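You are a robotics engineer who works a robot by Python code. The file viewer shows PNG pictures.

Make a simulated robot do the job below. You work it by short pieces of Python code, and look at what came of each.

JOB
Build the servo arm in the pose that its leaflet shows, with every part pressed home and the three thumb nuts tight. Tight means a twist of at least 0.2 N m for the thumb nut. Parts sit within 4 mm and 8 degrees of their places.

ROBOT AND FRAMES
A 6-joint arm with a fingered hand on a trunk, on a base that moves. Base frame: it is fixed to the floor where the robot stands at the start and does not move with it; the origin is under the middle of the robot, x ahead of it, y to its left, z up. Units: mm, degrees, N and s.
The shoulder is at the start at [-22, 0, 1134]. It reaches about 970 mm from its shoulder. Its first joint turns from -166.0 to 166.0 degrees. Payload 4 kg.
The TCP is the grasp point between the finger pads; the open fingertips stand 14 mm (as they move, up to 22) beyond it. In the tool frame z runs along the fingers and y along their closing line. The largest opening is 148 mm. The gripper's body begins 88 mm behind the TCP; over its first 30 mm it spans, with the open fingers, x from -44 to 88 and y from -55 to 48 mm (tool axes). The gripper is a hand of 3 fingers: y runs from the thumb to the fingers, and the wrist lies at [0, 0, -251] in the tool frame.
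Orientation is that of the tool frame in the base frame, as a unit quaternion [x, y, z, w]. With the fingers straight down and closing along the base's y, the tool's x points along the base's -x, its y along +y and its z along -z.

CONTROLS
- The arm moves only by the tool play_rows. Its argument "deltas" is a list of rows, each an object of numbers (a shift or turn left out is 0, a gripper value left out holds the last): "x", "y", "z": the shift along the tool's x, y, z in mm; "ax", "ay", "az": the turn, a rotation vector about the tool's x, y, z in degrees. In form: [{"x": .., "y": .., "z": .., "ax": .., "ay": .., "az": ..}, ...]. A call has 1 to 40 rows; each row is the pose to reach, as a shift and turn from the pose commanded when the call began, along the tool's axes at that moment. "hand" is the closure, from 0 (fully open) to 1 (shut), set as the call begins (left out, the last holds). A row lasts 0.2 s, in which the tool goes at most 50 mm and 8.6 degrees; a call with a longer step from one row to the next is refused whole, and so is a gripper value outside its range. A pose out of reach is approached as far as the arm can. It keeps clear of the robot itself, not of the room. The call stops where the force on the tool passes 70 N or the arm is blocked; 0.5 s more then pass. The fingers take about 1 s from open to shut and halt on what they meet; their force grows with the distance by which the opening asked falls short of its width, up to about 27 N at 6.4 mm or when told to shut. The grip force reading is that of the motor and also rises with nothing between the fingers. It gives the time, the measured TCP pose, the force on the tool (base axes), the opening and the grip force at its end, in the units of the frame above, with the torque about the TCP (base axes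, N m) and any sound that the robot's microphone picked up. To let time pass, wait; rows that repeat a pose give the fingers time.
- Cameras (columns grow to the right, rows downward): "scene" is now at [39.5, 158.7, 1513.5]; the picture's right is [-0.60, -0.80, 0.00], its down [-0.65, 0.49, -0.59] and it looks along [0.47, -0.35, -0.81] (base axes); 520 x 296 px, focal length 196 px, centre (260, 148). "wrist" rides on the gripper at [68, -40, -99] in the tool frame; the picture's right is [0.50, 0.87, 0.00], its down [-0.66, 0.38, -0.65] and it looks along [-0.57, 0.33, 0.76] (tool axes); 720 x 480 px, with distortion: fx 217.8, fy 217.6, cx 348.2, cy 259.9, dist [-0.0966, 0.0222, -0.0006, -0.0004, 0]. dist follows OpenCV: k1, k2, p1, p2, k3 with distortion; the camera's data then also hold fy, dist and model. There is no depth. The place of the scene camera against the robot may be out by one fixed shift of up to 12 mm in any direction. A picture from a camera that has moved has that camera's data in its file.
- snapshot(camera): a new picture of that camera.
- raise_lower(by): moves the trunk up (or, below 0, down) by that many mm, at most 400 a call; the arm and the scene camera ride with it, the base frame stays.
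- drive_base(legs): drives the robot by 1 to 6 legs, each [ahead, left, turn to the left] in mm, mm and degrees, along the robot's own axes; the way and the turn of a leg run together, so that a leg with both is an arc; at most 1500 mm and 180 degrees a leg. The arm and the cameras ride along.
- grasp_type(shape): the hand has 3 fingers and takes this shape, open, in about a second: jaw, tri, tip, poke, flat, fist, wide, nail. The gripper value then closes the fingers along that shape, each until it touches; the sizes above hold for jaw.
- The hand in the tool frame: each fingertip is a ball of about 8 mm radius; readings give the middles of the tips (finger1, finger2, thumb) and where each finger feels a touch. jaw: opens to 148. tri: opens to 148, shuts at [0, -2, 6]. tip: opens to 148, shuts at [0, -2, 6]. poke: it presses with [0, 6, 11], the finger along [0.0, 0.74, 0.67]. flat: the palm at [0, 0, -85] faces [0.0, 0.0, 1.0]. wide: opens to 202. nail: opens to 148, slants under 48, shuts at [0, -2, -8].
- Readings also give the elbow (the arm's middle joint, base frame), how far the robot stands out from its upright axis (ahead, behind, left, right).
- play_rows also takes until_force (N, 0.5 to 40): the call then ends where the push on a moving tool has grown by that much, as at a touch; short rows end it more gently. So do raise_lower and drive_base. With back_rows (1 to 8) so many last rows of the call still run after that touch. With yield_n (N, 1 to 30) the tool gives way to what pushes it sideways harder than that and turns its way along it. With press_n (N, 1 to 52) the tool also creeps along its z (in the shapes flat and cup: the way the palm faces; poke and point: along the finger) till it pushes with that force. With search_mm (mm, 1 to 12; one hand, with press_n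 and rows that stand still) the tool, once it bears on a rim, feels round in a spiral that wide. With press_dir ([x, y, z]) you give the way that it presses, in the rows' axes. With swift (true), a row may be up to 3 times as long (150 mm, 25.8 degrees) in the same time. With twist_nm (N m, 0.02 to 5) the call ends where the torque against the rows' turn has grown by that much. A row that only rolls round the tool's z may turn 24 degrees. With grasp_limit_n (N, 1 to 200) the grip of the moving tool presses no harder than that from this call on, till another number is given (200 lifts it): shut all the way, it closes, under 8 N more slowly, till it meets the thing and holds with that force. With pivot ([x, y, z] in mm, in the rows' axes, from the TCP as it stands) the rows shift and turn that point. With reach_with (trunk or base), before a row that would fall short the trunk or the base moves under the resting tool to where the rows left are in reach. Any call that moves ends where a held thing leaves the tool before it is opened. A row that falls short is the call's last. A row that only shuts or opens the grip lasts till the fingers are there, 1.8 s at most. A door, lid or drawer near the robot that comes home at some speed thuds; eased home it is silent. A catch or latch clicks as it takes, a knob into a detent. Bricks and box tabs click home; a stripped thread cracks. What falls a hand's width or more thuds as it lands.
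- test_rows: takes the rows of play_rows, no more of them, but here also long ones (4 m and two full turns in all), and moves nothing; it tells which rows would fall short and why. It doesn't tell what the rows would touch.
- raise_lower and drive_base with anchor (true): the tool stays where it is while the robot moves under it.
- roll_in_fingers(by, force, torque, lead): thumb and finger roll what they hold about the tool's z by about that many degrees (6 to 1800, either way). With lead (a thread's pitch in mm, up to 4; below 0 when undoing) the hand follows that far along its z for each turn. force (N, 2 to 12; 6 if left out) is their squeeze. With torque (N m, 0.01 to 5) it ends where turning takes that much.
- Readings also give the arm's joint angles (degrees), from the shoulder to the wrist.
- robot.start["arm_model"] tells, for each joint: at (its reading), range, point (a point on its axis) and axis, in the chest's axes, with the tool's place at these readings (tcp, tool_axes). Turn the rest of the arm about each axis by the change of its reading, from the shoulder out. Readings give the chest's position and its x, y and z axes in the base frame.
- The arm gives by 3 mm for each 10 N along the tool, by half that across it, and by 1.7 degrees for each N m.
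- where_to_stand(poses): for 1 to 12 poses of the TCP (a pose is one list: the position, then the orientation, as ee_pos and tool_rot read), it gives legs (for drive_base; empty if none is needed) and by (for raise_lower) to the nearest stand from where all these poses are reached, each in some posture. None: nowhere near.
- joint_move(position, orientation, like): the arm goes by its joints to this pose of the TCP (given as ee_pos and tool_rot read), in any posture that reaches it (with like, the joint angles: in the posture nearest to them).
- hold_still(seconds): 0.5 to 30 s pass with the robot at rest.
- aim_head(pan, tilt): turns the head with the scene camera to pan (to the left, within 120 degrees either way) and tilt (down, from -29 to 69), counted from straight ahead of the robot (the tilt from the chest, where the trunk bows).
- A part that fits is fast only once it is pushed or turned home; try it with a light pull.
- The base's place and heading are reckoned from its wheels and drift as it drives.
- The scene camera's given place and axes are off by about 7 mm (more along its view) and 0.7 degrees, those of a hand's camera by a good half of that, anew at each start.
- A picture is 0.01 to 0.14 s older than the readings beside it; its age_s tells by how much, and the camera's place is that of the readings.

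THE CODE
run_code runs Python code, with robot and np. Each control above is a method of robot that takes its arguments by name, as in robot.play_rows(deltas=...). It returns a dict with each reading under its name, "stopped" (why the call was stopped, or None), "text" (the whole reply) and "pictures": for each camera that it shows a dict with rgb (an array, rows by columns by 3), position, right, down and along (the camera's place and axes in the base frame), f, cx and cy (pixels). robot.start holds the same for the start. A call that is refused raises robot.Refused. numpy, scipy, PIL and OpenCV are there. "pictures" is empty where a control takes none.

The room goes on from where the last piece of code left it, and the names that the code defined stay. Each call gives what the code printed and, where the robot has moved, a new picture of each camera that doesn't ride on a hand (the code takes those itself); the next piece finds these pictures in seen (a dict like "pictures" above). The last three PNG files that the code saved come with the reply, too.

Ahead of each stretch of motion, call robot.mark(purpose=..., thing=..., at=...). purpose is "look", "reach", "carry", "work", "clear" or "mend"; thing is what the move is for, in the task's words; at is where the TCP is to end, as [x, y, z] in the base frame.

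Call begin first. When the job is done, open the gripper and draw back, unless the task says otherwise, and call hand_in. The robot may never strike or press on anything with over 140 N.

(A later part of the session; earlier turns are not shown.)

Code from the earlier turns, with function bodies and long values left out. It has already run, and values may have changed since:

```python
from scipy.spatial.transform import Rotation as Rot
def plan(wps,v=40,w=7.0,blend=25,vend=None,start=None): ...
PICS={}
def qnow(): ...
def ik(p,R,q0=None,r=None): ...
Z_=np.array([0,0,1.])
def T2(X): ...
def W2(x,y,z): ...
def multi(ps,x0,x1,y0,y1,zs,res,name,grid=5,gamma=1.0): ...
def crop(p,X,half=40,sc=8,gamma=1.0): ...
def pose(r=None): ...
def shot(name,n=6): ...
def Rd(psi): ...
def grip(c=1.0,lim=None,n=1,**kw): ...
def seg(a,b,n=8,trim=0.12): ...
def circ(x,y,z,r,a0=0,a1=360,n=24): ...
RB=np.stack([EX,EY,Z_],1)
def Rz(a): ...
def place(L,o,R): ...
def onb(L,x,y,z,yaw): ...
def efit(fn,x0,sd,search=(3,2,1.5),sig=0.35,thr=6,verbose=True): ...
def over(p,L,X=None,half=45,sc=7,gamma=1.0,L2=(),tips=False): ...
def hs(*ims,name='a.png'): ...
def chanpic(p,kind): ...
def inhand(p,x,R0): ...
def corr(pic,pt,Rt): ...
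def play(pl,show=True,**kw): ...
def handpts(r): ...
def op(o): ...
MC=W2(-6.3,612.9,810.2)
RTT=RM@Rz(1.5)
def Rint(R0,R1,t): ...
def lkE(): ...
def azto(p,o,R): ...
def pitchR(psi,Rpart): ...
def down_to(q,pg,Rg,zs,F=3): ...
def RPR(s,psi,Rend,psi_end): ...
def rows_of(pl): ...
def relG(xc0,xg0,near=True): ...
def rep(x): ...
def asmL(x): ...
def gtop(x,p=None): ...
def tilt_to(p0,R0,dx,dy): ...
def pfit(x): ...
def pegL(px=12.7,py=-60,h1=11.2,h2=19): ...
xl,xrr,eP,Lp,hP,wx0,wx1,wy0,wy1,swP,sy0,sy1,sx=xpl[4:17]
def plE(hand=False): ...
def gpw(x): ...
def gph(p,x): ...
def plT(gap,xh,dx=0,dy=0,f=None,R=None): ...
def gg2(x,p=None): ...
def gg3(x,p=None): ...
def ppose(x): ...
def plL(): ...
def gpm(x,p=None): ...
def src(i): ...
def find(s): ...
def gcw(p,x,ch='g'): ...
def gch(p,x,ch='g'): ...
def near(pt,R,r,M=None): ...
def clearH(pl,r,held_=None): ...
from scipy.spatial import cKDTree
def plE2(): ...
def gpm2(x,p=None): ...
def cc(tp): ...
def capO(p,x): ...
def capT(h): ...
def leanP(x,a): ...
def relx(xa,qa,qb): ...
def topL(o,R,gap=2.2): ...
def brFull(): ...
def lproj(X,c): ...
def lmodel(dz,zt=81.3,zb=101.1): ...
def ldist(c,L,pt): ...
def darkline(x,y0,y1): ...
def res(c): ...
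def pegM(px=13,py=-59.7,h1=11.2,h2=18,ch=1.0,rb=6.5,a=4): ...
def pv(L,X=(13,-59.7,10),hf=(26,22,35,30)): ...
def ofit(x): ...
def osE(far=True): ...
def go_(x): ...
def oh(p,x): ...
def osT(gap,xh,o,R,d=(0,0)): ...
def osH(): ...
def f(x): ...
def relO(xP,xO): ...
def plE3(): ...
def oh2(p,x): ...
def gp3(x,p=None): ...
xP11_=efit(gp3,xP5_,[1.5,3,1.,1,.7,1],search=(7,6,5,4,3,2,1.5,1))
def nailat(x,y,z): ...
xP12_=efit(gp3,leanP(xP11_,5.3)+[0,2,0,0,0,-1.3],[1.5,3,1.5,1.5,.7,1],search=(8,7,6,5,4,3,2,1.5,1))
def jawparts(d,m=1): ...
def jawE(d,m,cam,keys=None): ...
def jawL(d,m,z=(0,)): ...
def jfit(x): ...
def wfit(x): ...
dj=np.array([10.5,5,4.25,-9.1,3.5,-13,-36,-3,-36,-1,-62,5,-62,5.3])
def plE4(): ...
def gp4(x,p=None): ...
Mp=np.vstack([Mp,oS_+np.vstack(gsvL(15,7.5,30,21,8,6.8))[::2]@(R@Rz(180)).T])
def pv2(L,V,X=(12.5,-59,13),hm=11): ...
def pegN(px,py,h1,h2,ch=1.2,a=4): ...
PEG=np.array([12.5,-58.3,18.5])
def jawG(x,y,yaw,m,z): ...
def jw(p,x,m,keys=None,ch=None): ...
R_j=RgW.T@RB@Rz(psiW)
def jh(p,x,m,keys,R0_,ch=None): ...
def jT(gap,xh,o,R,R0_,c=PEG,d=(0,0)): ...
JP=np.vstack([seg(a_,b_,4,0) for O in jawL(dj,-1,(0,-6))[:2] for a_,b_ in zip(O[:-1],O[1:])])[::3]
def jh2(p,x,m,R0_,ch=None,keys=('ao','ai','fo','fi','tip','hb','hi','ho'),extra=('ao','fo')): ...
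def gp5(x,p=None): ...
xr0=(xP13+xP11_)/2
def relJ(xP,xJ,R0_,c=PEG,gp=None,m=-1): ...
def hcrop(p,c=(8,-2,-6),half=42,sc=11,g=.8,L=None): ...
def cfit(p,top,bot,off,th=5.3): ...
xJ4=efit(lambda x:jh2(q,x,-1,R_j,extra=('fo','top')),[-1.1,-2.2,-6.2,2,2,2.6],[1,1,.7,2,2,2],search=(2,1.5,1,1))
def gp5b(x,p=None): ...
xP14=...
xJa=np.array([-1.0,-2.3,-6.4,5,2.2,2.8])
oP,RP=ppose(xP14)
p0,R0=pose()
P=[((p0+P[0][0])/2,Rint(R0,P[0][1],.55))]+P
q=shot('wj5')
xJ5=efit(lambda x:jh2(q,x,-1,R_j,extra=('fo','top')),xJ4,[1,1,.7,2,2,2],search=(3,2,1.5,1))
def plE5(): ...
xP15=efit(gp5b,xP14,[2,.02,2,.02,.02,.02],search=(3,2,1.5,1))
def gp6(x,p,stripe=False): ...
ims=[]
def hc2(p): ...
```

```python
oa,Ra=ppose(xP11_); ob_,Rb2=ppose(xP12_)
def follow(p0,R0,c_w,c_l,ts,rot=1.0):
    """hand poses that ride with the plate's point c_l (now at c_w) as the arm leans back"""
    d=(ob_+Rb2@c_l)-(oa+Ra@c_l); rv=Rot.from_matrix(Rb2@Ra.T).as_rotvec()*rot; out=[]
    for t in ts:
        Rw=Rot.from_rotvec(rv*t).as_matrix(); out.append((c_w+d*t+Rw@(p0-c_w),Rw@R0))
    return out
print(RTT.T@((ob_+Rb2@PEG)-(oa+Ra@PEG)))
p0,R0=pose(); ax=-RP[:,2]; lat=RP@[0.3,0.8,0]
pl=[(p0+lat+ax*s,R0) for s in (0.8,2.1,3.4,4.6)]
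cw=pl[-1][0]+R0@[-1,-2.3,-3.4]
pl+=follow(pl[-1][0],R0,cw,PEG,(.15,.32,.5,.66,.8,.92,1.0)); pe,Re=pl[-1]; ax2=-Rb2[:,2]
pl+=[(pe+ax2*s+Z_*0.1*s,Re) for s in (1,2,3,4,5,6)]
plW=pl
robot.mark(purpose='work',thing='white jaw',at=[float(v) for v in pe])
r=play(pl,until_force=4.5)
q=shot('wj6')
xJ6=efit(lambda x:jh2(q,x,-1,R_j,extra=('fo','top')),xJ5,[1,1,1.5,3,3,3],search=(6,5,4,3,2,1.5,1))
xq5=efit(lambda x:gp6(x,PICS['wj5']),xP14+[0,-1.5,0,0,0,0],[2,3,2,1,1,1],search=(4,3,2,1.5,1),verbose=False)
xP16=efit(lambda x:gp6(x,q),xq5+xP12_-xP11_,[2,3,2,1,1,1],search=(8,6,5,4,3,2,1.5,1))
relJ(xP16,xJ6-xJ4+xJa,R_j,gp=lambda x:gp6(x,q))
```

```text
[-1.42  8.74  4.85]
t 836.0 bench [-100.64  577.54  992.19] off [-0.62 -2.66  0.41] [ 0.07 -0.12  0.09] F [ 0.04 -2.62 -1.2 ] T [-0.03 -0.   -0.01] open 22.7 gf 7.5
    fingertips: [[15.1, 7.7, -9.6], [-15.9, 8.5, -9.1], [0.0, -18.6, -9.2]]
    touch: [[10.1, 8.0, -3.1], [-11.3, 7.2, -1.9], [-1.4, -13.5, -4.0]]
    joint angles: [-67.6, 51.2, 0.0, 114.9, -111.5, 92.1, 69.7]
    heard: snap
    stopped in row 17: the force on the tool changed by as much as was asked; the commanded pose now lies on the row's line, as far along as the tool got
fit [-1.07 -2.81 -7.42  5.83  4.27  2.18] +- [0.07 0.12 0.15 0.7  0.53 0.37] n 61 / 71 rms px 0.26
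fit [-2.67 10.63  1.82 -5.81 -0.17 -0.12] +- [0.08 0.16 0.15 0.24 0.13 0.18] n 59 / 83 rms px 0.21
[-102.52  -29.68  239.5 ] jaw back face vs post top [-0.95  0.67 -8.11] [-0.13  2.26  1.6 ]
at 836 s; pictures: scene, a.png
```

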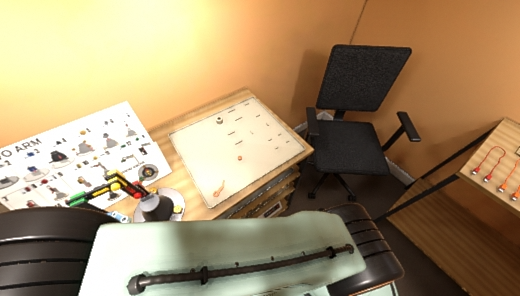

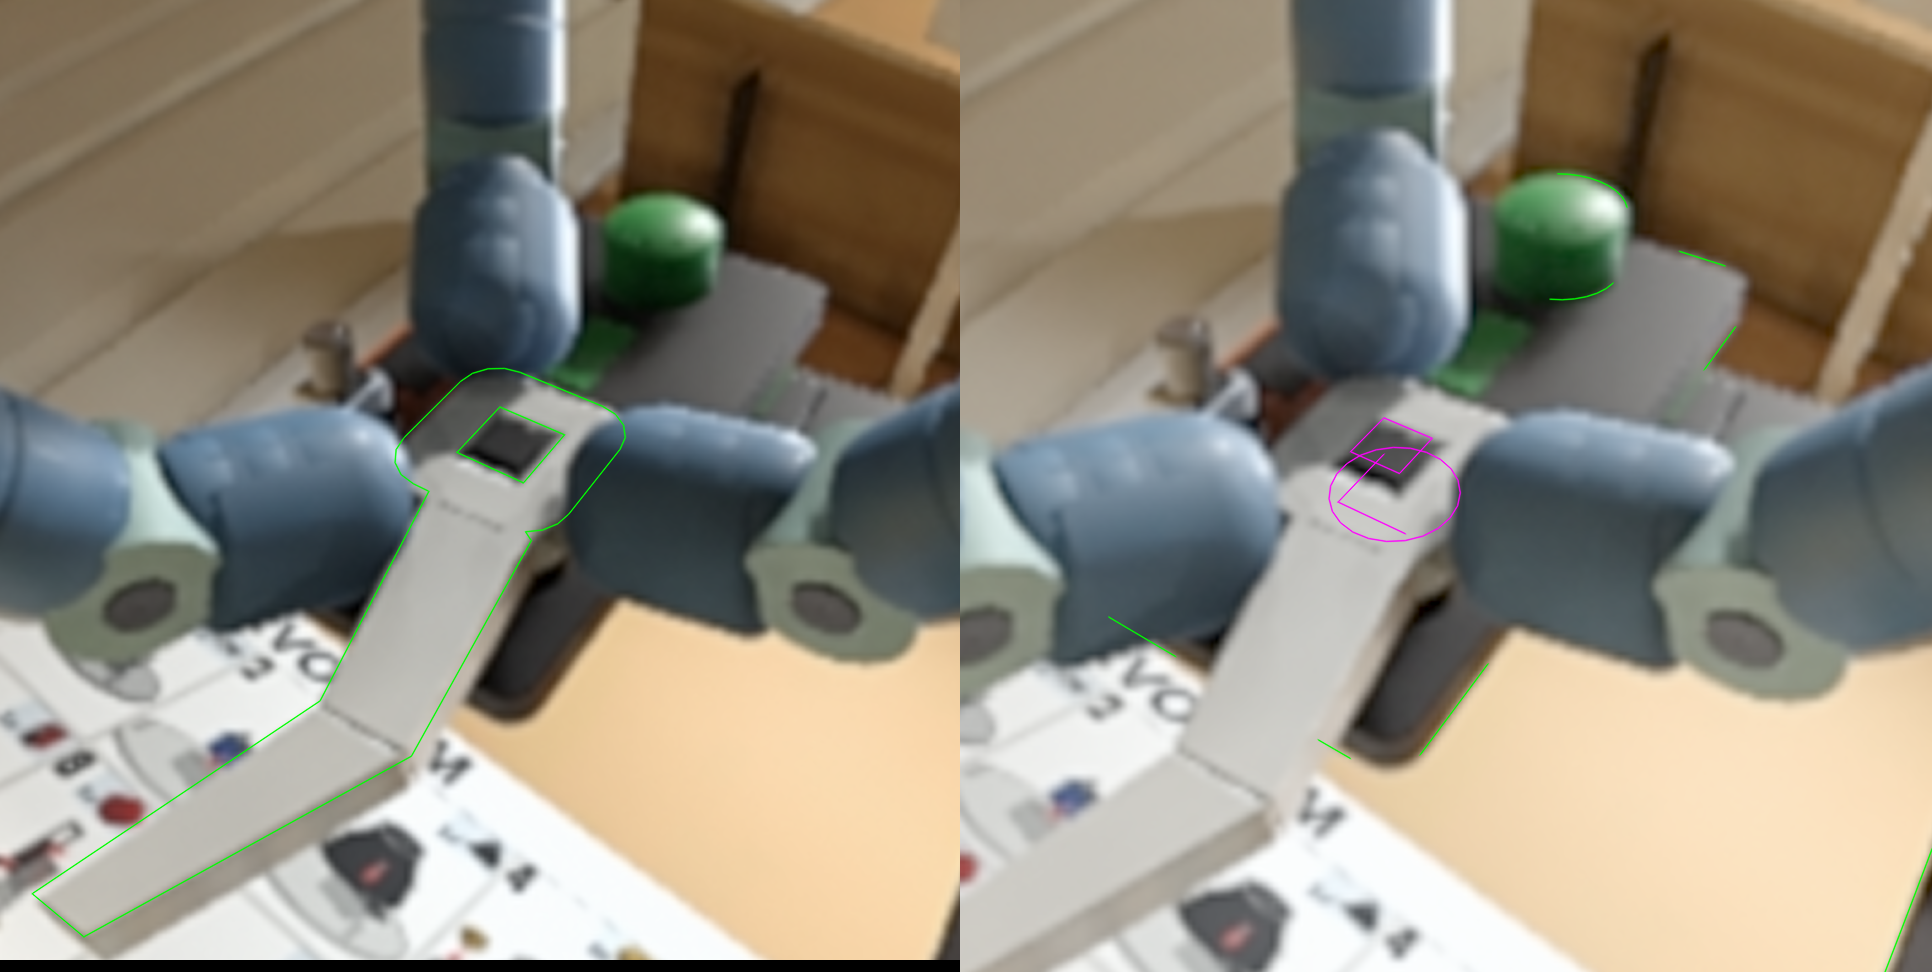

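```python
Mp=np.vstack([Mp,ppose(xP14)[0]+(JP+PEG*[1,1,0]+[0,0,17.5])@ppose(xP14)[1].T])
ks=('yc0','gs1','rc1','n3k')
print([T2(PICS[k]['position']).round() for k in ks])
multi([PICS[k] for k in ks],125,245,490,600,[804,818],4,'a.png',grid=10,gamma=1.4)
```

```text
[array([285., 570., 928.]), array([206., 604., 932.]), array([251., 591., 897.]), array([ 75., 497., 933.])]
at 836 s; pictures: a.png
```

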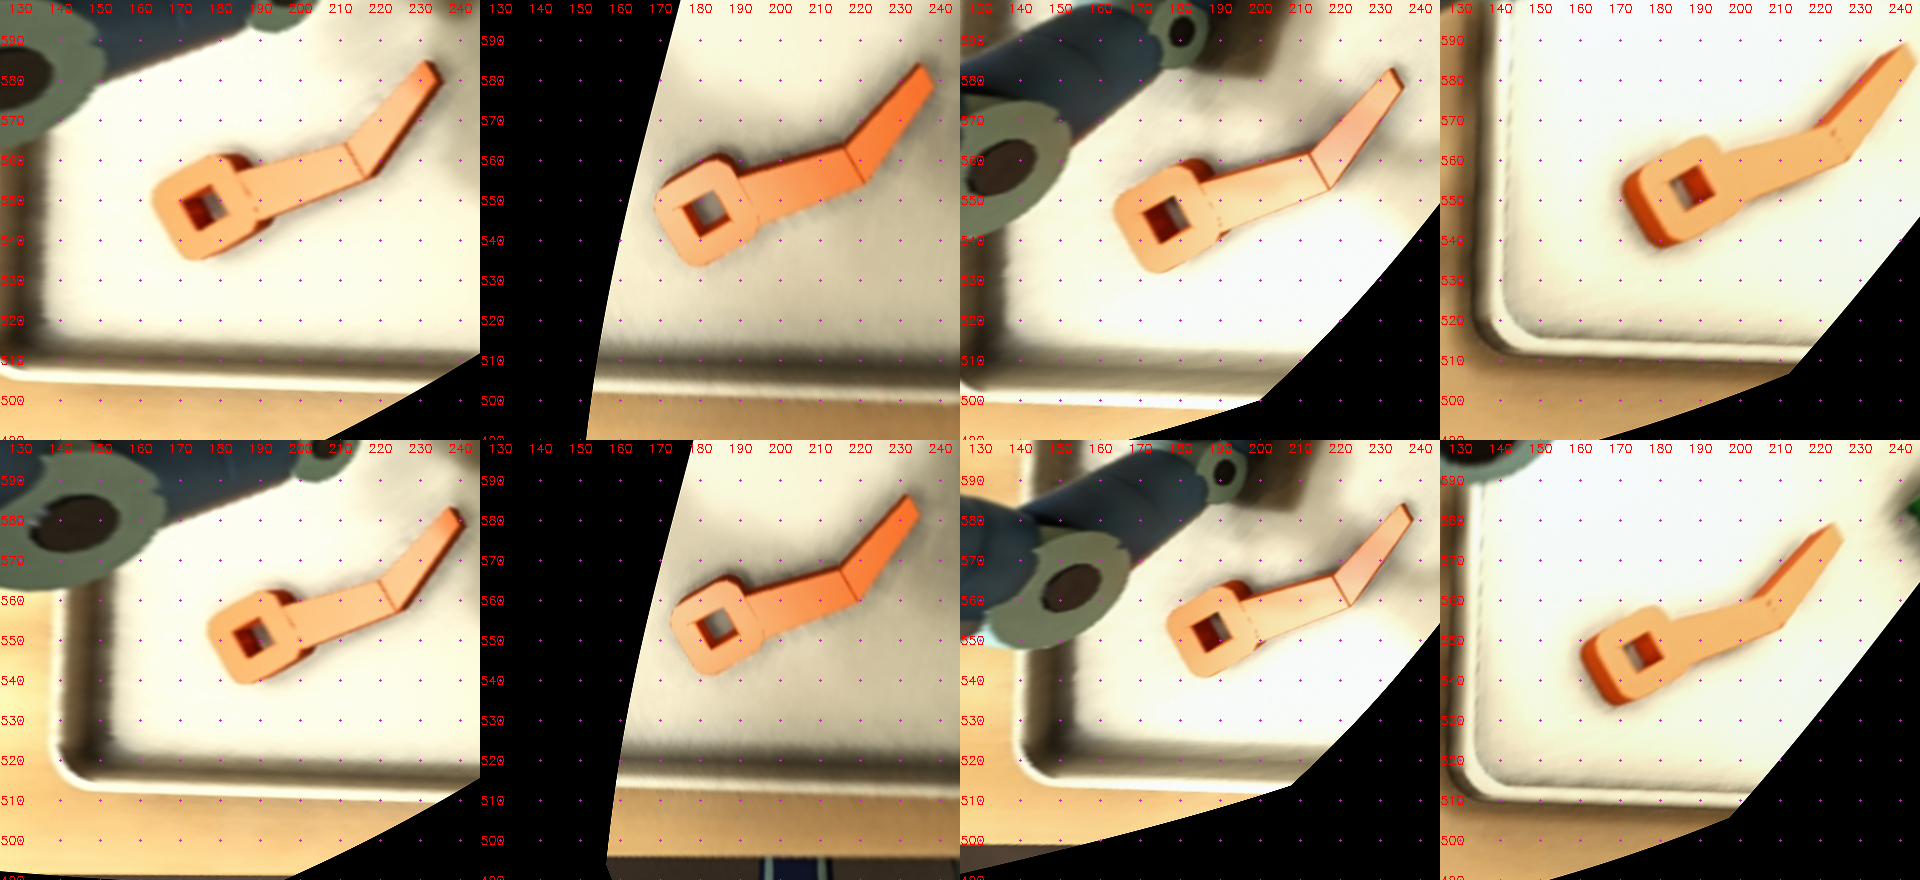

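```python
RIM=np.vstack([[W2(x,y,z) for x in(133,136) for y in np.arange(515,640,1.) for z in(814,812,809)],[W2(x,y-(x-183)*.028,z) for y in(509.5,512.3) for x in np.arange(138,300,1.) for z in(814,812,809)]])
def dense(r):
    H=handpts(r); return H
for dpsi in (0,5,8):
    for r_ in (21.5,22.5,24):
        Rg=Rd(-60.2+dpsi); pg=jawG(182.7,549.6,119.8,1,803); H=pg+handpts(r_)@Rg.T; n=len(H)//3
        print(dpsi,r_,[cKDTree(RIM).query(H[i*n:(i+1)*n])[0].min().round(1) for i in range(3)])
SH=np.array([-12.3,-58.6,17.5])
WJ=np.vstack([seg(a_,b_,8,0) for O in jawL(dj,-1,(0,-2))[:2] for a_,b_ in zip(O[:-1],O[1:])])+[12.5,-58.5,17.3]
for dpsi in (0,5,8):
    Rt=pitchR(180+dpsi,np.eye(3)); H=SH+[2,0,-6.3]+handpts(18.7)@Rt.T; n=len(H)//3
    print('model',dpsi,[cKDTree(WJ).query(H[i*n:(i+1)*n])[0].min().round(1) for i in range(3)])
```

```text
0 21.5 [np.float64(1.0), np.float64(50.1), np.float64(0.4)]
0 22.5 [np.float64(0.2), np.float64(50.8), np.float64(0.5)]
0 24 [np.float64(1.1), np.float64(51.6), np.float64(0.7)]
5 21.5 [np.float64(0.5), np.float64(48.5), np.float64(0.4)]
5 22.5 [np.float64(0.3), np.float64(48.9), np.float64(0.8)]
5 24 [np.float64(0.5), np.float64(49.5), np.float64(0.3)]
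8 21.5 [np.float64(0.6), np.float64(47.1), np.float64(0.7)]
8 22.5 [np.float64(0.8), np.float64(47.5), np.float64(0.1)]
8 24 [np.float64(0.5), np.float64(48.1), np.float64(0.7)]
model 0 [np.float64(2.6), np.float64(1.1), np.float64(25.1)]
model 5 [np.float64(4.0), np.float64(1.5), np.float64(24.7)]
model 8 [np.float64(4.9), np.float64(1.3), np.float64(24.4)]
at 836 s; pictures: none, as the robot has not moved
```

```python
pr,Rr_=plW[4]; nz=-Rr_[:,2]
psiJ=119.8-180+3; RgJ=Rd(psiJ); ph=jawG(182.7,549.6,119.8,1,836)
rel=[(pr+nz*s,Rr_) for s in (0.2,0.7,3,10,21)]
wps=[(pr+nz*40+W2(22,0,0),RPR(0.93,-4,Rr_,0)),(W2(15,512,985),RPR(0.5,-22,Rr_,0)),(W2(150,545,935),RPR(0.04,-50,Rr_,0)),(ph+W2(-3,0,32),RgJ),(ph,RgJ)]
kw=dict(blend=25,v=42,w=7)
plx=rel+plan(wps,start=rel[-1],**kw)
print(len(plx),clearH(plx,22)); t=robot.test_rows(deltas=rows_of(plx)); print(t['text'].split('\n')[0])
qq=qnow();J=[]
for a_,b_ in plx: qq,e=ik(a_,b_,qq);J.append(qq)
print(np.round(J)[::3])
```

```text
25 [  3   4   5   9  18  25  31  35  41  50  50  46  46  45  45  58  65  66  76  88 100  94  77  71  66]
every row is in reach
[[ -68.   54.  115. -112.   97.   73.]
 [ -69.   54.  115. -111.   97.   73.]
 [ -73.   49.  122. -106.   92.   79.]
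 [ -71.   35.  131. -101.   72.   82.]
 [ -64.   20.  138.  -97.   51.   79.]
 [ -51.   13.  138.  -82.   33.   65.]
 [ -34.   12.  133.  -41.   23.   23.]
 [ -20.   21.  128.   -8.   23.  -10.]
 [ -16.   30.  127.   -7.   16.  -10.]]
at 836 s; pictures: scene
```

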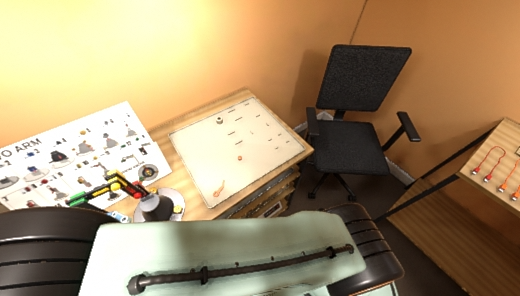

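```python
robot.mark(purpose='clear',thing='white jaw',at=[float(v) for v in rel[-1][0]])
r=play([plW[i] for i in (13,10,8,6,5,4)])
robot.mark(purpose='reach',thing='orange jaw',at=[float(v) for v in jawG(182.7,549.6,119.8,1,804)])
r=play(plx,hand=op(28))
q=shot('oj0')
KO=('top','out','inn','c_to','c_ti','ao','ai','fo','fi')
xo0=efit(lambda x:jw(q,x,1,KO,'o'),[182.7,549.6,810.1,119.8],[2,2,.3,2],search=(3,2,1.5,1))
hs(over(q,onb(jawL(dj,1),*xo0),half=100,sc=4.8,gamma=1.2),crop(q,W2(185,550,809),100,4.8,1.2)[0])
```

```text
t 837.4 bench [-100.24  569.07  987.18] off [-0.34 -0.77 -0.11] [-0.22  0.05  0.25] F [ 0.51 -0.84 -1.2 ] T [-0.01 -0.03  0.03] open 22.3 gf 7.6
    fingertips: [[15.1, 7.7, -9.6], [-15.9, 8.5, -9.1], [0.0, -18.6, -9.2]]
    touch: [[10.3, 7.7, -2.1], [-10.5, 7.4, -2.7], [0.1, -13.4, -4.9]]
    joint angles: [-68.2, 54.1, 0.0, 114.7, -112.2, 96.7, 72.5]
t 843.2 bench [182.29 549.85 835.87] off [ 0.25 -0.91 -0.13] [-0.25 -0.16 -0.21] F [ 0.27  0.24 -0.2 ] T [-0.02 -0.    0.01] open 27.6 gf 0.1
    fingertips: [[19.4, 10.6, -8.6], [-18.5, 10.8, -9.0], [-0.3, -21.6, -8.4]]
    joint angles: [-16.6, 30.5, 0.0, 126.5, -7.4, 16.6, -9.2]
fit [182.94 549.79 809.59 119.58] +- [0.09 0.15 0.26 0.14] n 50 / 68 rms px 0.21
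at 843 s; pictures: scene, a.png
```

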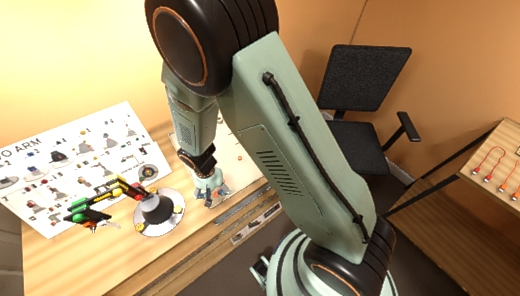

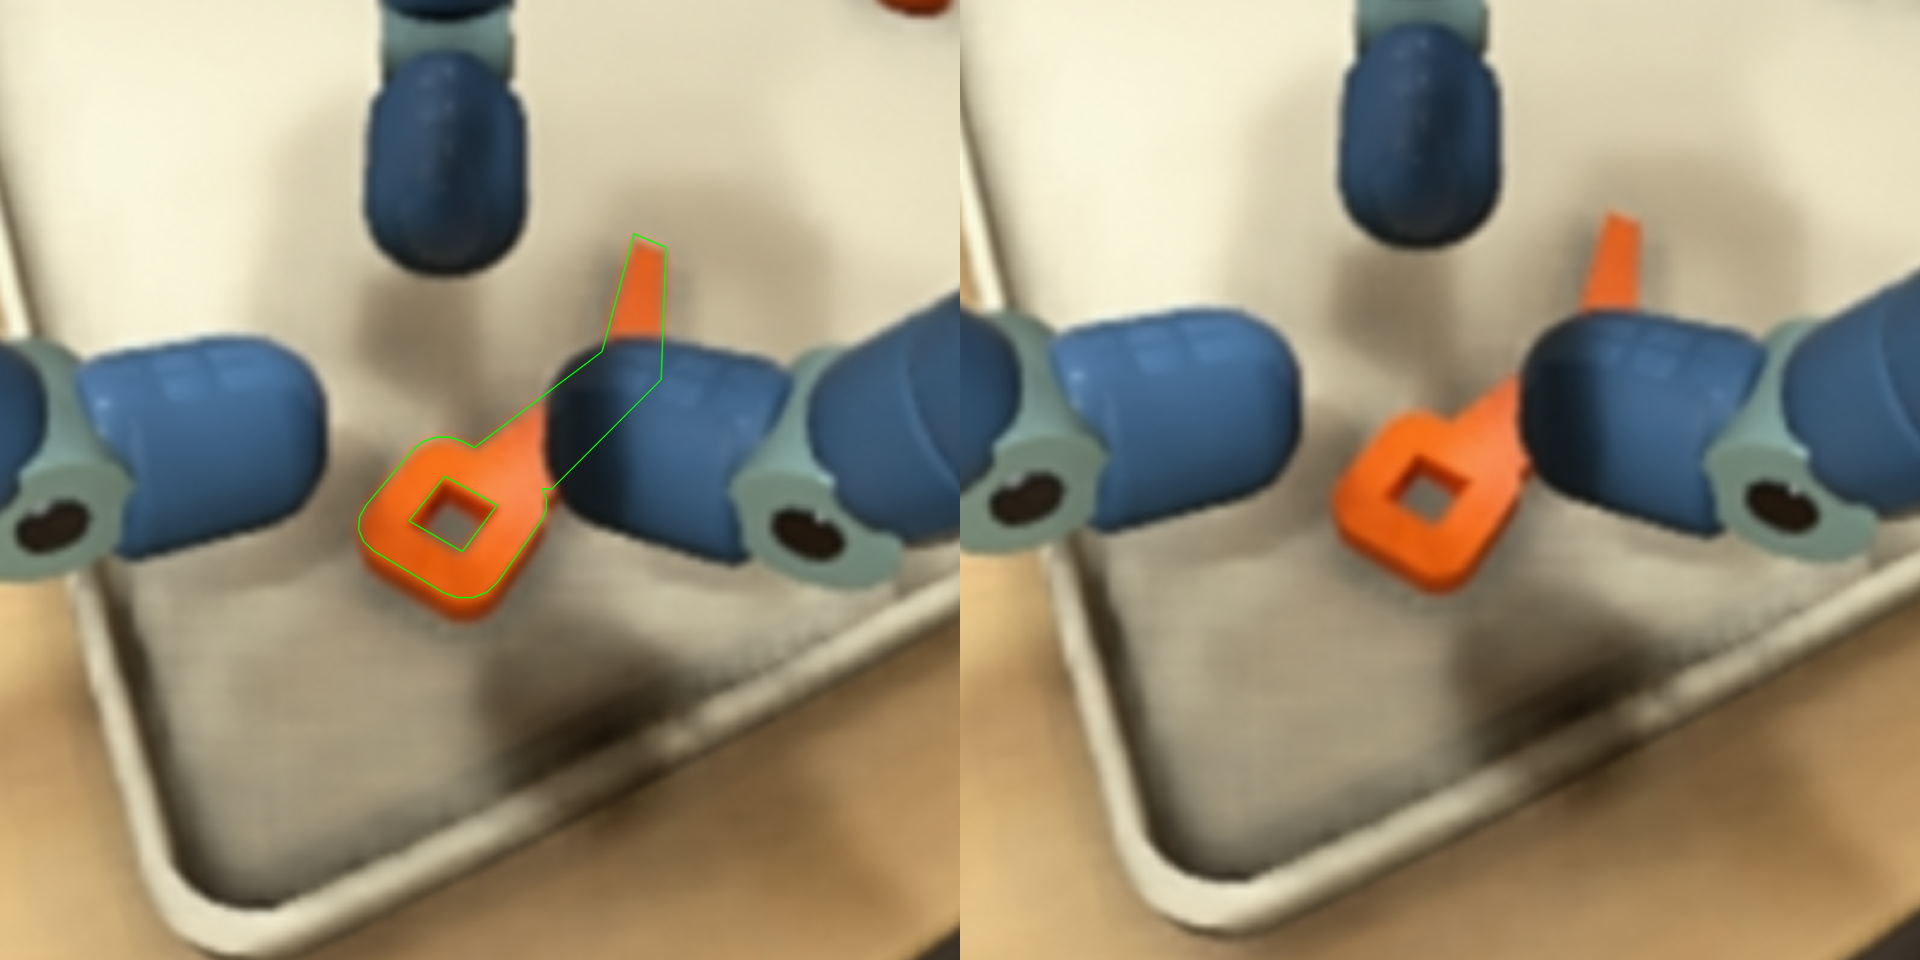

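```python
pg=jawG(xo0[0],xo0[1],xo0[3],1,804); RgJ=Rd(xo0[3]-180+3)
r=down_to(q,pg,RgJ,(831,826,821,816,811,807.5,805,803.5,802,801,800),F=3)
q=shot('oj1')
R_o=RgJ.T@RB@Rz(xo0[3])
KOH=('top','c_to','ai','ao','fo','fi','tip','hb','hi','ht','ho')
xK1=efit(lambda x:jh(q,x,1,KOH,R_o,'o'),[0,-1.3,-6,0,0,0],[2,2,1,1,1,3],search=(3,2,1.5,1))
hs(over(q,jh(q,xK1,1,KOH,R_o)[0][1],X=q['tcp'],half=125,sc=7.5,gamma=1))
```

```text
t 845.3 bench [182.03 550.66 808.54] off [-0.36 -0.72  0.46] [-0.08  0.03 -0.05] F [0.59 0.08 0.5 ] T [-0.01 -0.    0.03] open 27.8 gf 0.0
    fingertips: [[19.4, 10.6, -8.6], [-18.5, 10.8, -9.0], [-0.3, -21.6, -8.4]]
    touch: [-, -, [2.1, -44.3, -6.1]]
    joint angles: [-16.3, 34.7, 0.0, 125.9, -8.4, 12.5, -8.5]
    stopped in row 8: the force on the tool changed by as much as was asked; the commanded pose now lies on the row's line, as far along as the tool got
fit [ 0.23 -1.49 -3.16  0.18  1.02 -0.1 ] +- [0.29 0.2  0.48 0.85 0.31 0.17] n 56 / 70 rms px 0.15
at 845 s; pictures: scene, a.png
```

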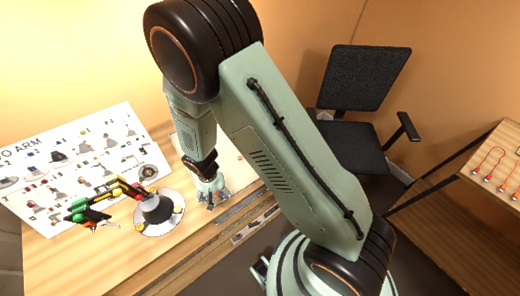

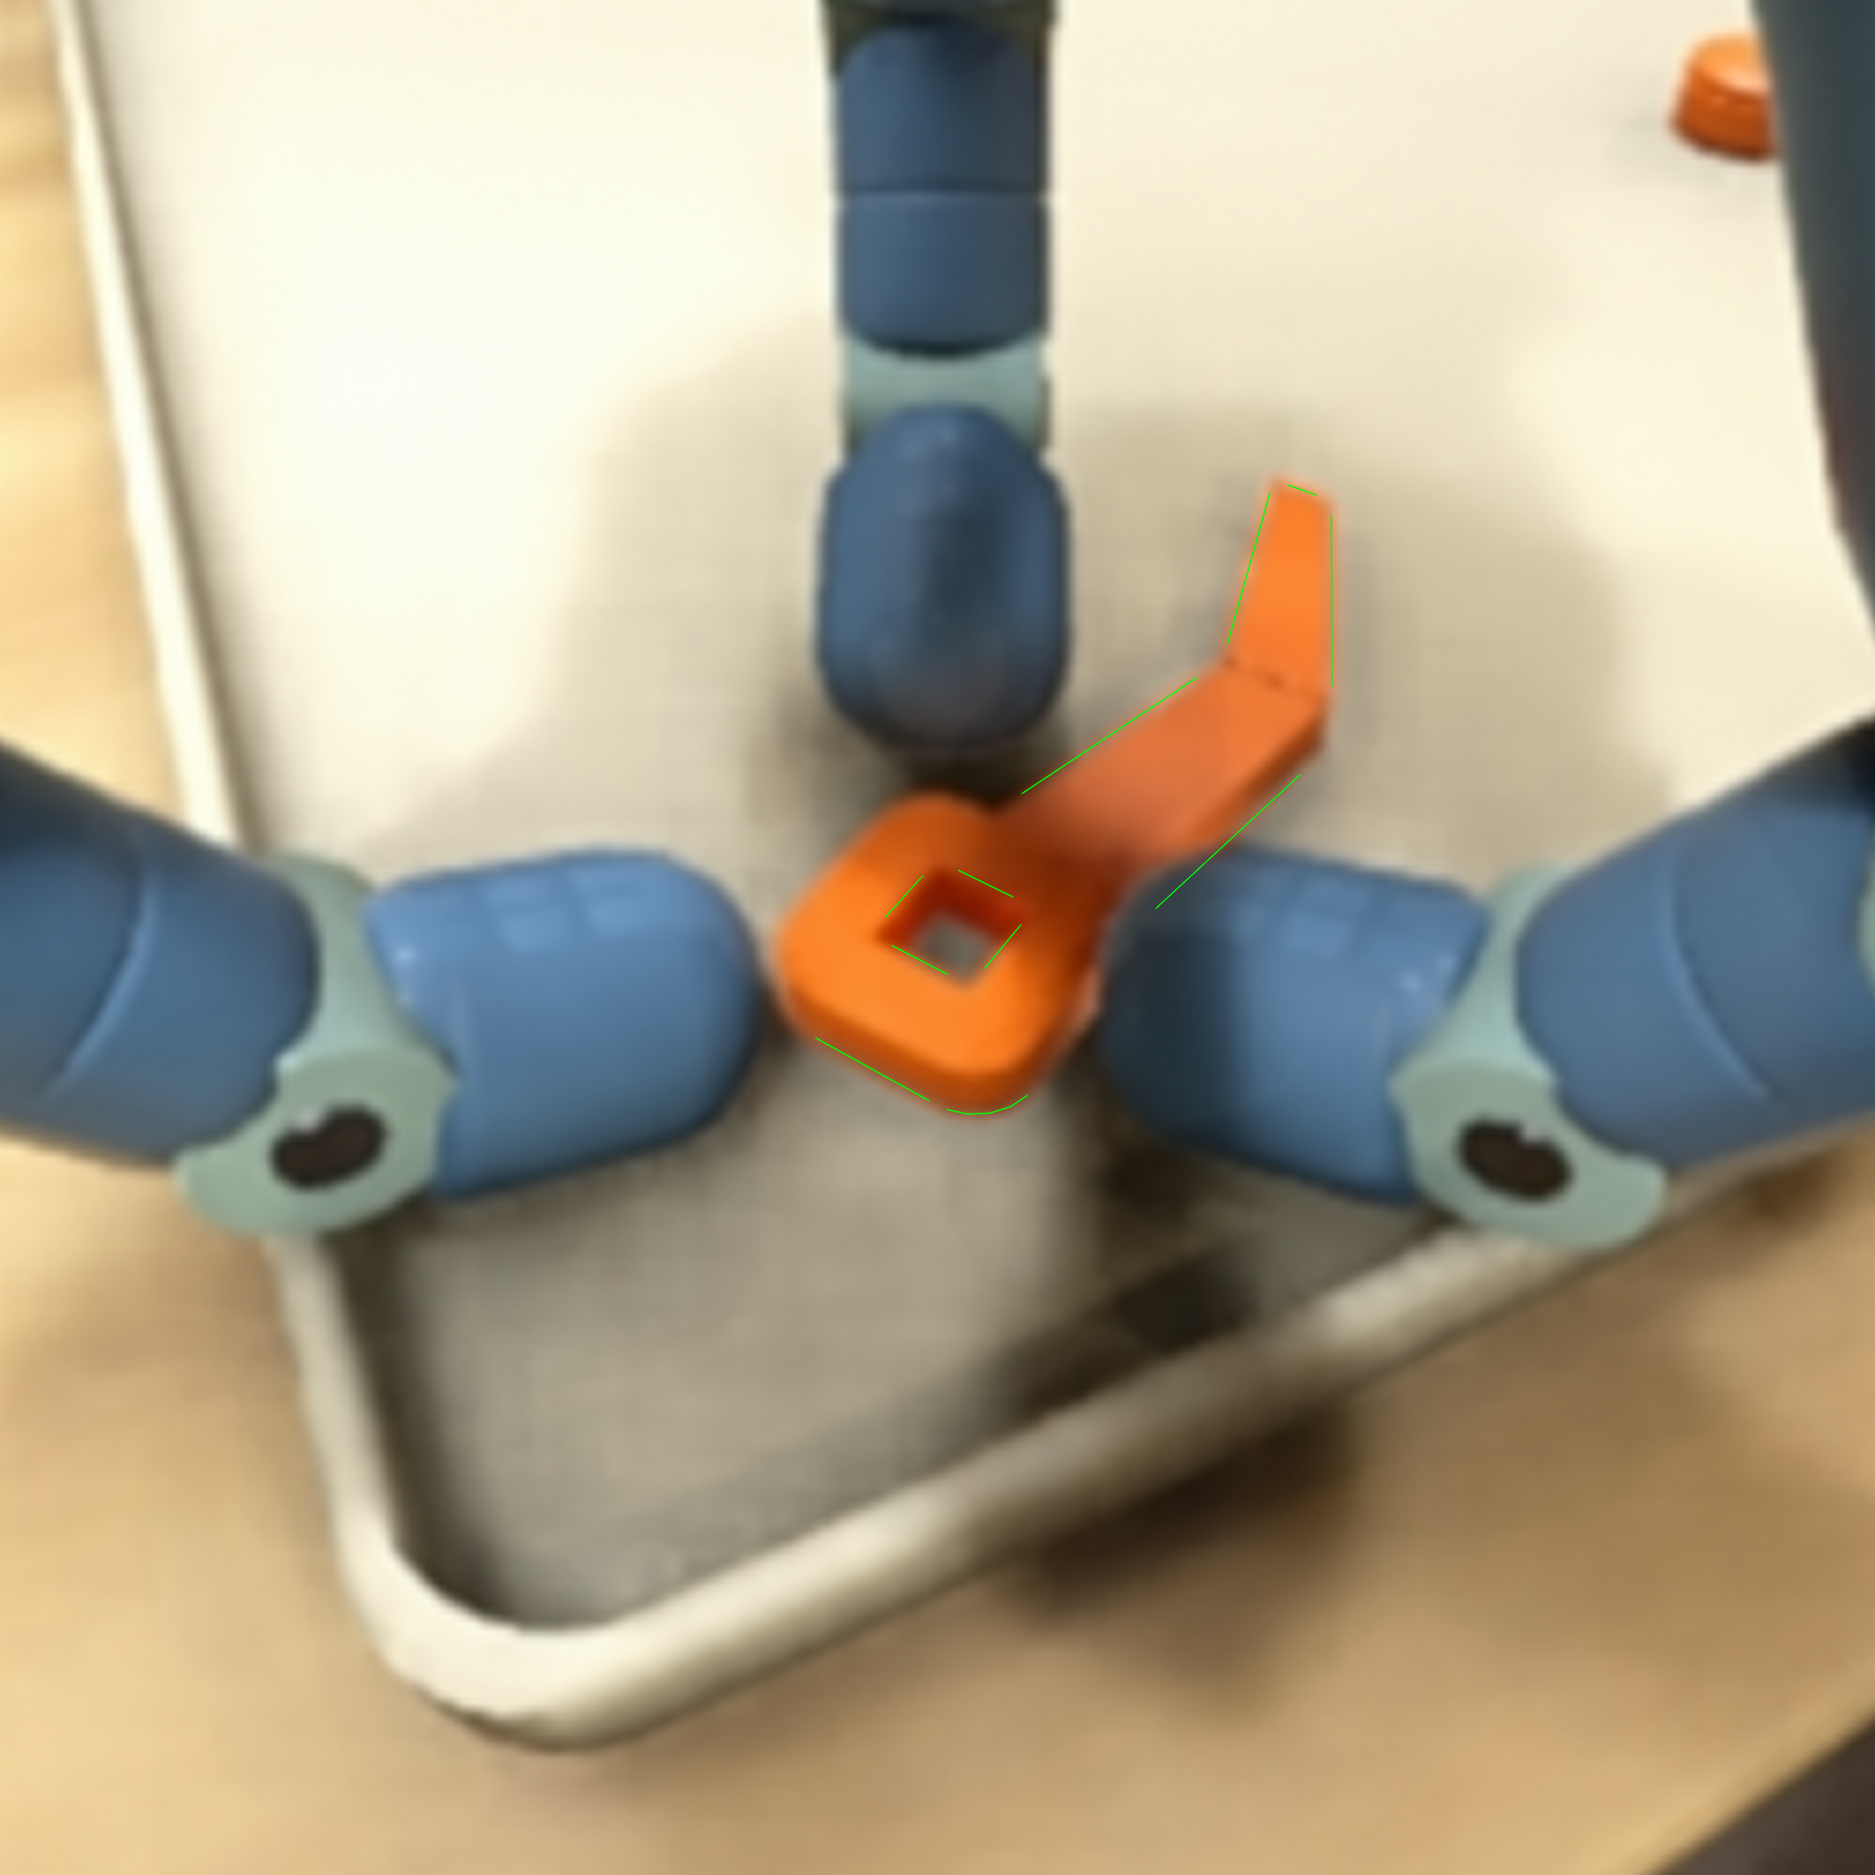

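```python
p0,R0=pose()
r=play([(p0+W2(*d),R0) for d in ((1.2,2.4,.3),(3,4.8,0),(4.6,6.4,-1.3),(5.2,7,-3),(5.2,7,-4.5),(5.2,7,-5.7),(5.2,7,-6.8),(5.2,7,-7.8))],until_force=3)
q=shot('oj2')
xK2=efit(lambda x:jh(q,x,1,KOH,R_o,'o'),np.r_[q['R'].T@(W2(xo0[0]+.7,xo0[1]+.7,811)-q['tcp']),0,0,0],[3,3,1,1,1,5],search=(7,6,5,4,3,2,1.5,1))
hs(over(q,place(jawL(dj,1),*inhand(q,xK2,R_o)),X=q['tcp'],half=125,sc=5,gamma=1))
```

```text
t 847.3 bench [187.18 557.67 804.34] off [-0.51 -0.71  0.43] [-0.05  0.17 -0.13] F [0.68 0.19 1.6 ] T [-0.03  0.03 -0.02] open 27.9 gf 0.0
    fingertips: [[19.4, 10.6, -8.6], [-18.5, 10.8, -9.0], [-0.3, -21.6, -8.4]]
    touch: [[15.7, 6.7, -5.3], -, [1.3, -16.0, -5.1]]
    joint angles: [-15.2, 35.5, 0.0, 124.9, -7.4, 12.5, -10.4]
    stopped in row 8: the force on the tool changed by as much as was asked; the commanded pose now lies on the row's line, as far along as the tool got
fit [ 4.34 -3.83 -5.2   0.17 -0.31 -3.76] +- [0.25 0.17 0.44 0.81 0.3  0.15] n 59 / 70 rms px 0.13
at 847 s; pictures: scene, a.png
```

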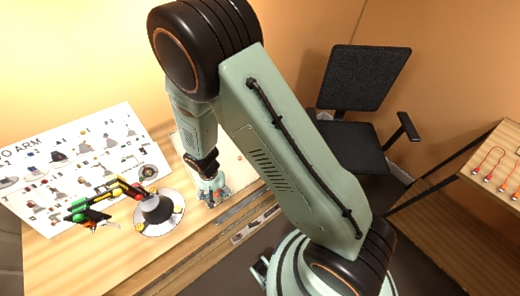

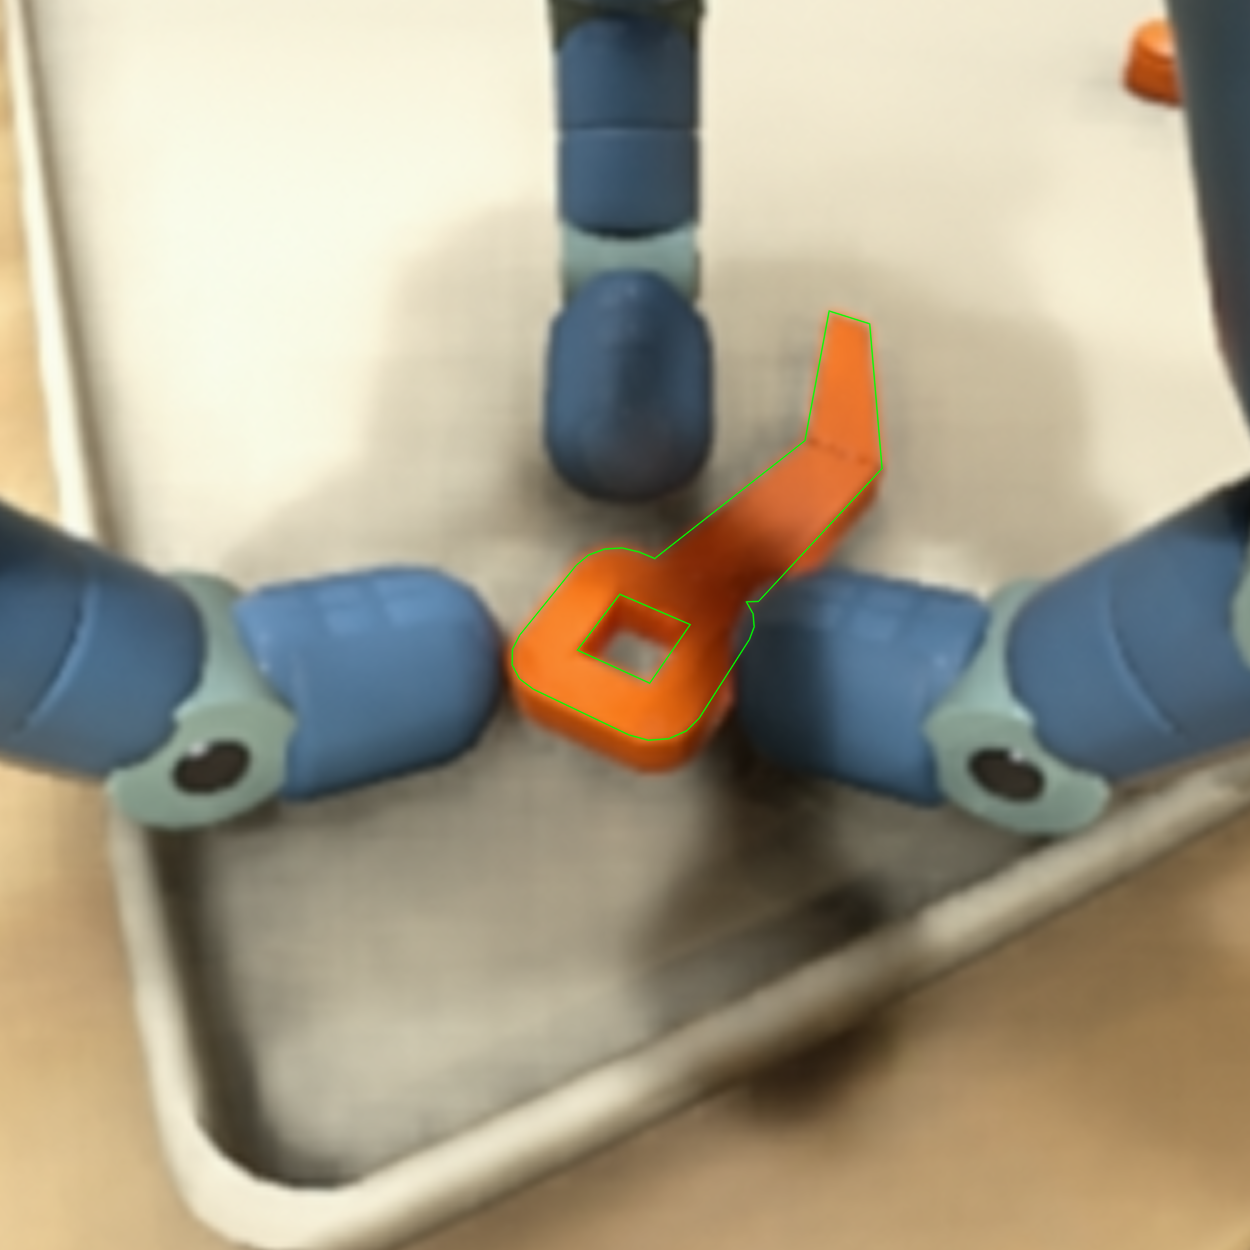

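```python
p0,R0=pose()
r=play([(p0+W2(*d),R0) for d in ((-.9,-1.4,0),(-1.4,-2,-1),(-1.4,-2,-2),(-1.4,-2,-3))],until_force=2.5)
r=grip(1.0,lim=5,n=2,press_n=3)
q=shot('oj3')
xK3=efit(lambda x:jh(q,x,1,KOH,R_o,'o'),[1,-2.2,-7,0,0,-3],[3,3,1,1,1,5],search=(7,6,5,4,3,2,1.5,1))
hs(over(q,place(jawL(dj,1),*inhand(q,xK3,R_o)),X=q['tcp'],half=125,sc=5,gamma=1))
```

```text
t 848.4 bench [186.44 556.22 805.05] off [ 0.25 -0.08  0.91] [-0.04  0.16 -0.14] F [0.56 0.38 1.  ] T [-0.03  0.04  0.01] open 28.0 gf 0.1
    fingertips: [[19.1, 10.0, -8.7], [-18.5, 10.8, -9.0], [-0.3, -21.6, -8.4]]
    touch: [[15.8, 3.8, -5.6], -, [1.1, -14.9, -4.7]]
    joint angles: [-15.3, 35.4, 0.0, 125.1, -7.5, 12.4, -10.2]
    stopped in row 3: the force on the tool changed by as much as was asked; the commanded pose now lies on the row's line, as far along as the tool got
t 850.0 bench [185.68 554.72 803.22] off [-0.39 -1.63  0.81] [-0.13  0.12 -0.04] F [-0.19 -0.13  1.6 ] T [ 0.   -0.03  0.01] open 19.8 gf 3.7
    mean force: [0.09, -0.18, 1.51]
    fingertips: [[15.8, 10.1, -8.8], [-9.2, 5.6, -8.7], [0.1, -20.9, -8.3]]
    touch: [[14.1, 3.6, -3.2], [-6.8, 1.3, -3.8], [1.7, -14.7, -5.1]]
    joint angles: [-15.5, 35.6, 0.0, 125.2, -7.9, 12.3, -9.8]
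fit [ -5.03  -4.4   -6.6    0.25   0.56 -10.9 ] +- [0.48 0.34 0.74 0.89 0.68 0.29] n 16 / 70 rms px 0.15
at 850 s; pictures: scene, a.png
```

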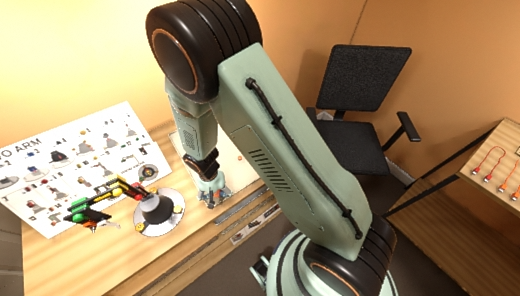

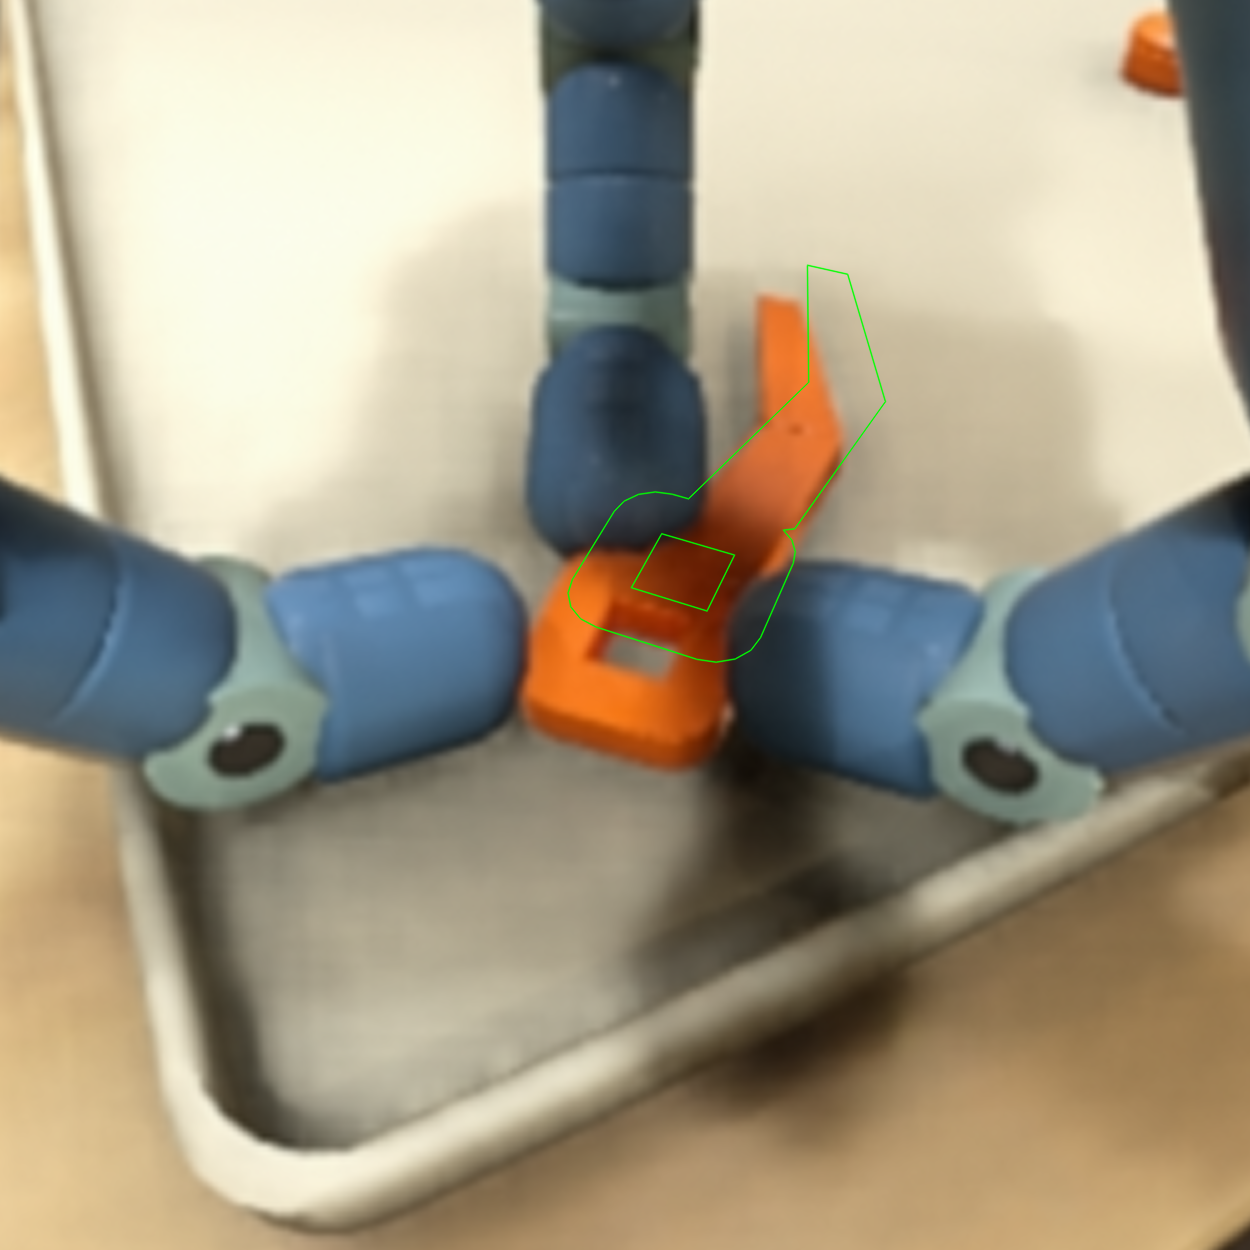

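```python
import inspect
import __main__
ids=find('oj3'); print(ids)
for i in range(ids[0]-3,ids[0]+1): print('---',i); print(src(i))
xt=np.array([4.3,-4.5,-6.5,0,0,-12.])
o_,R_=inhand(q,xt,R_o)
print(T2(o_), Rot.from_matrix(RB.T@R_).as_euler('zyx',degrees=True))
hs(over(q,place(jawL(dj,1),o_,R_),half=110,sc=4.4,gamma=.8,tips=True),crop(q,np.vstack(place(jawL(dj,1),o_,R_)).mean(0),110,4.4,.8)[0])
```

```text
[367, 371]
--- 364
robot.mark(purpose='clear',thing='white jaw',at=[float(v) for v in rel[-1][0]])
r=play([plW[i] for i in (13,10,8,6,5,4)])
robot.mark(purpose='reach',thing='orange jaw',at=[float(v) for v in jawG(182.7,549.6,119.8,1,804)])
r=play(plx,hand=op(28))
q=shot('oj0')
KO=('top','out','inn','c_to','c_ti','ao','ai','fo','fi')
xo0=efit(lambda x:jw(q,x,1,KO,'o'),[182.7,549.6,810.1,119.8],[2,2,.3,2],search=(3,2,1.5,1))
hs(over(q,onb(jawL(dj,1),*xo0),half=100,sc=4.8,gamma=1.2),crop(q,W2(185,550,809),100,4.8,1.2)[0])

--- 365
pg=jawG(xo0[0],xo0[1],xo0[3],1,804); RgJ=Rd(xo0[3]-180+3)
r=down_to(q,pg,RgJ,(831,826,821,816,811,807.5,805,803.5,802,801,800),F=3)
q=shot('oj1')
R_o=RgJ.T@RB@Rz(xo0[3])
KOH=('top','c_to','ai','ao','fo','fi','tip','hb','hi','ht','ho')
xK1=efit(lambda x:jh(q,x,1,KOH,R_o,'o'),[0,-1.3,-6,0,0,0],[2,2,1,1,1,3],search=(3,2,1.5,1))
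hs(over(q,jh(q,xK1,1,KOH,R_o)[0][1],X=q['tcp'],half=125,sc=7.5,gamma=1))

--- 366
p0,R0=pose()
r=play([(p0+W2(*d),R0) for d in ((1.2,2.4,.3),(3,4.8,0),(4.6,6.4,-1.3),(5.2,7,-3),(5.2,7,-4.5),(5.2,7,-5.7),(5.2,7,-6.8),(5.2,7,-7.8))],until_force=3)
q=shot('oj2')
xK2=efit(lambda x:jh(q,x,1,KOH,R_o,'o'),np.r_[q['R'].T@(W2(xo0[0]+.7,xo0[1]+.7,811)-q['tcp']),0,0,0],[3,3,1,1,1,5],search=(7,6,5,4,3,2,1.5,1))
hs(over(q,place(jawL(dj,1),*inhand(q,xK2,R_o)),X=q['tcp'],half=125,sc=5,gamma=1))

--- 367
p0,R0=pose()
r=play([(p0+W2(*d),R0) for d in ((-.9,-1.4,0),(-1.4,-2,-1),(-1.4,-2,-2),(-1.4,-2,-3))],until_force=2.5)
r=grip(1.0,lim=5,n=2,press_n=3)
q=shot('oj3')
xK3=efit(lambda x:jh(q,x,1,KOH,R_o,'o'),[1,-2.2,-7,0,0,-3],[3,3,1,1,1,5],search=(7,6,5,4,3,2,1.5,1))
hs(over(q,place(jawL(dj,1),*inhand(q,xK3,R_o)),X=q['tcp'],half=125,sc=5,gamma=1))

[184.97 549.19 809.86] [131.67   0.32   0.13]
at 850 s; pictures: a.png
```

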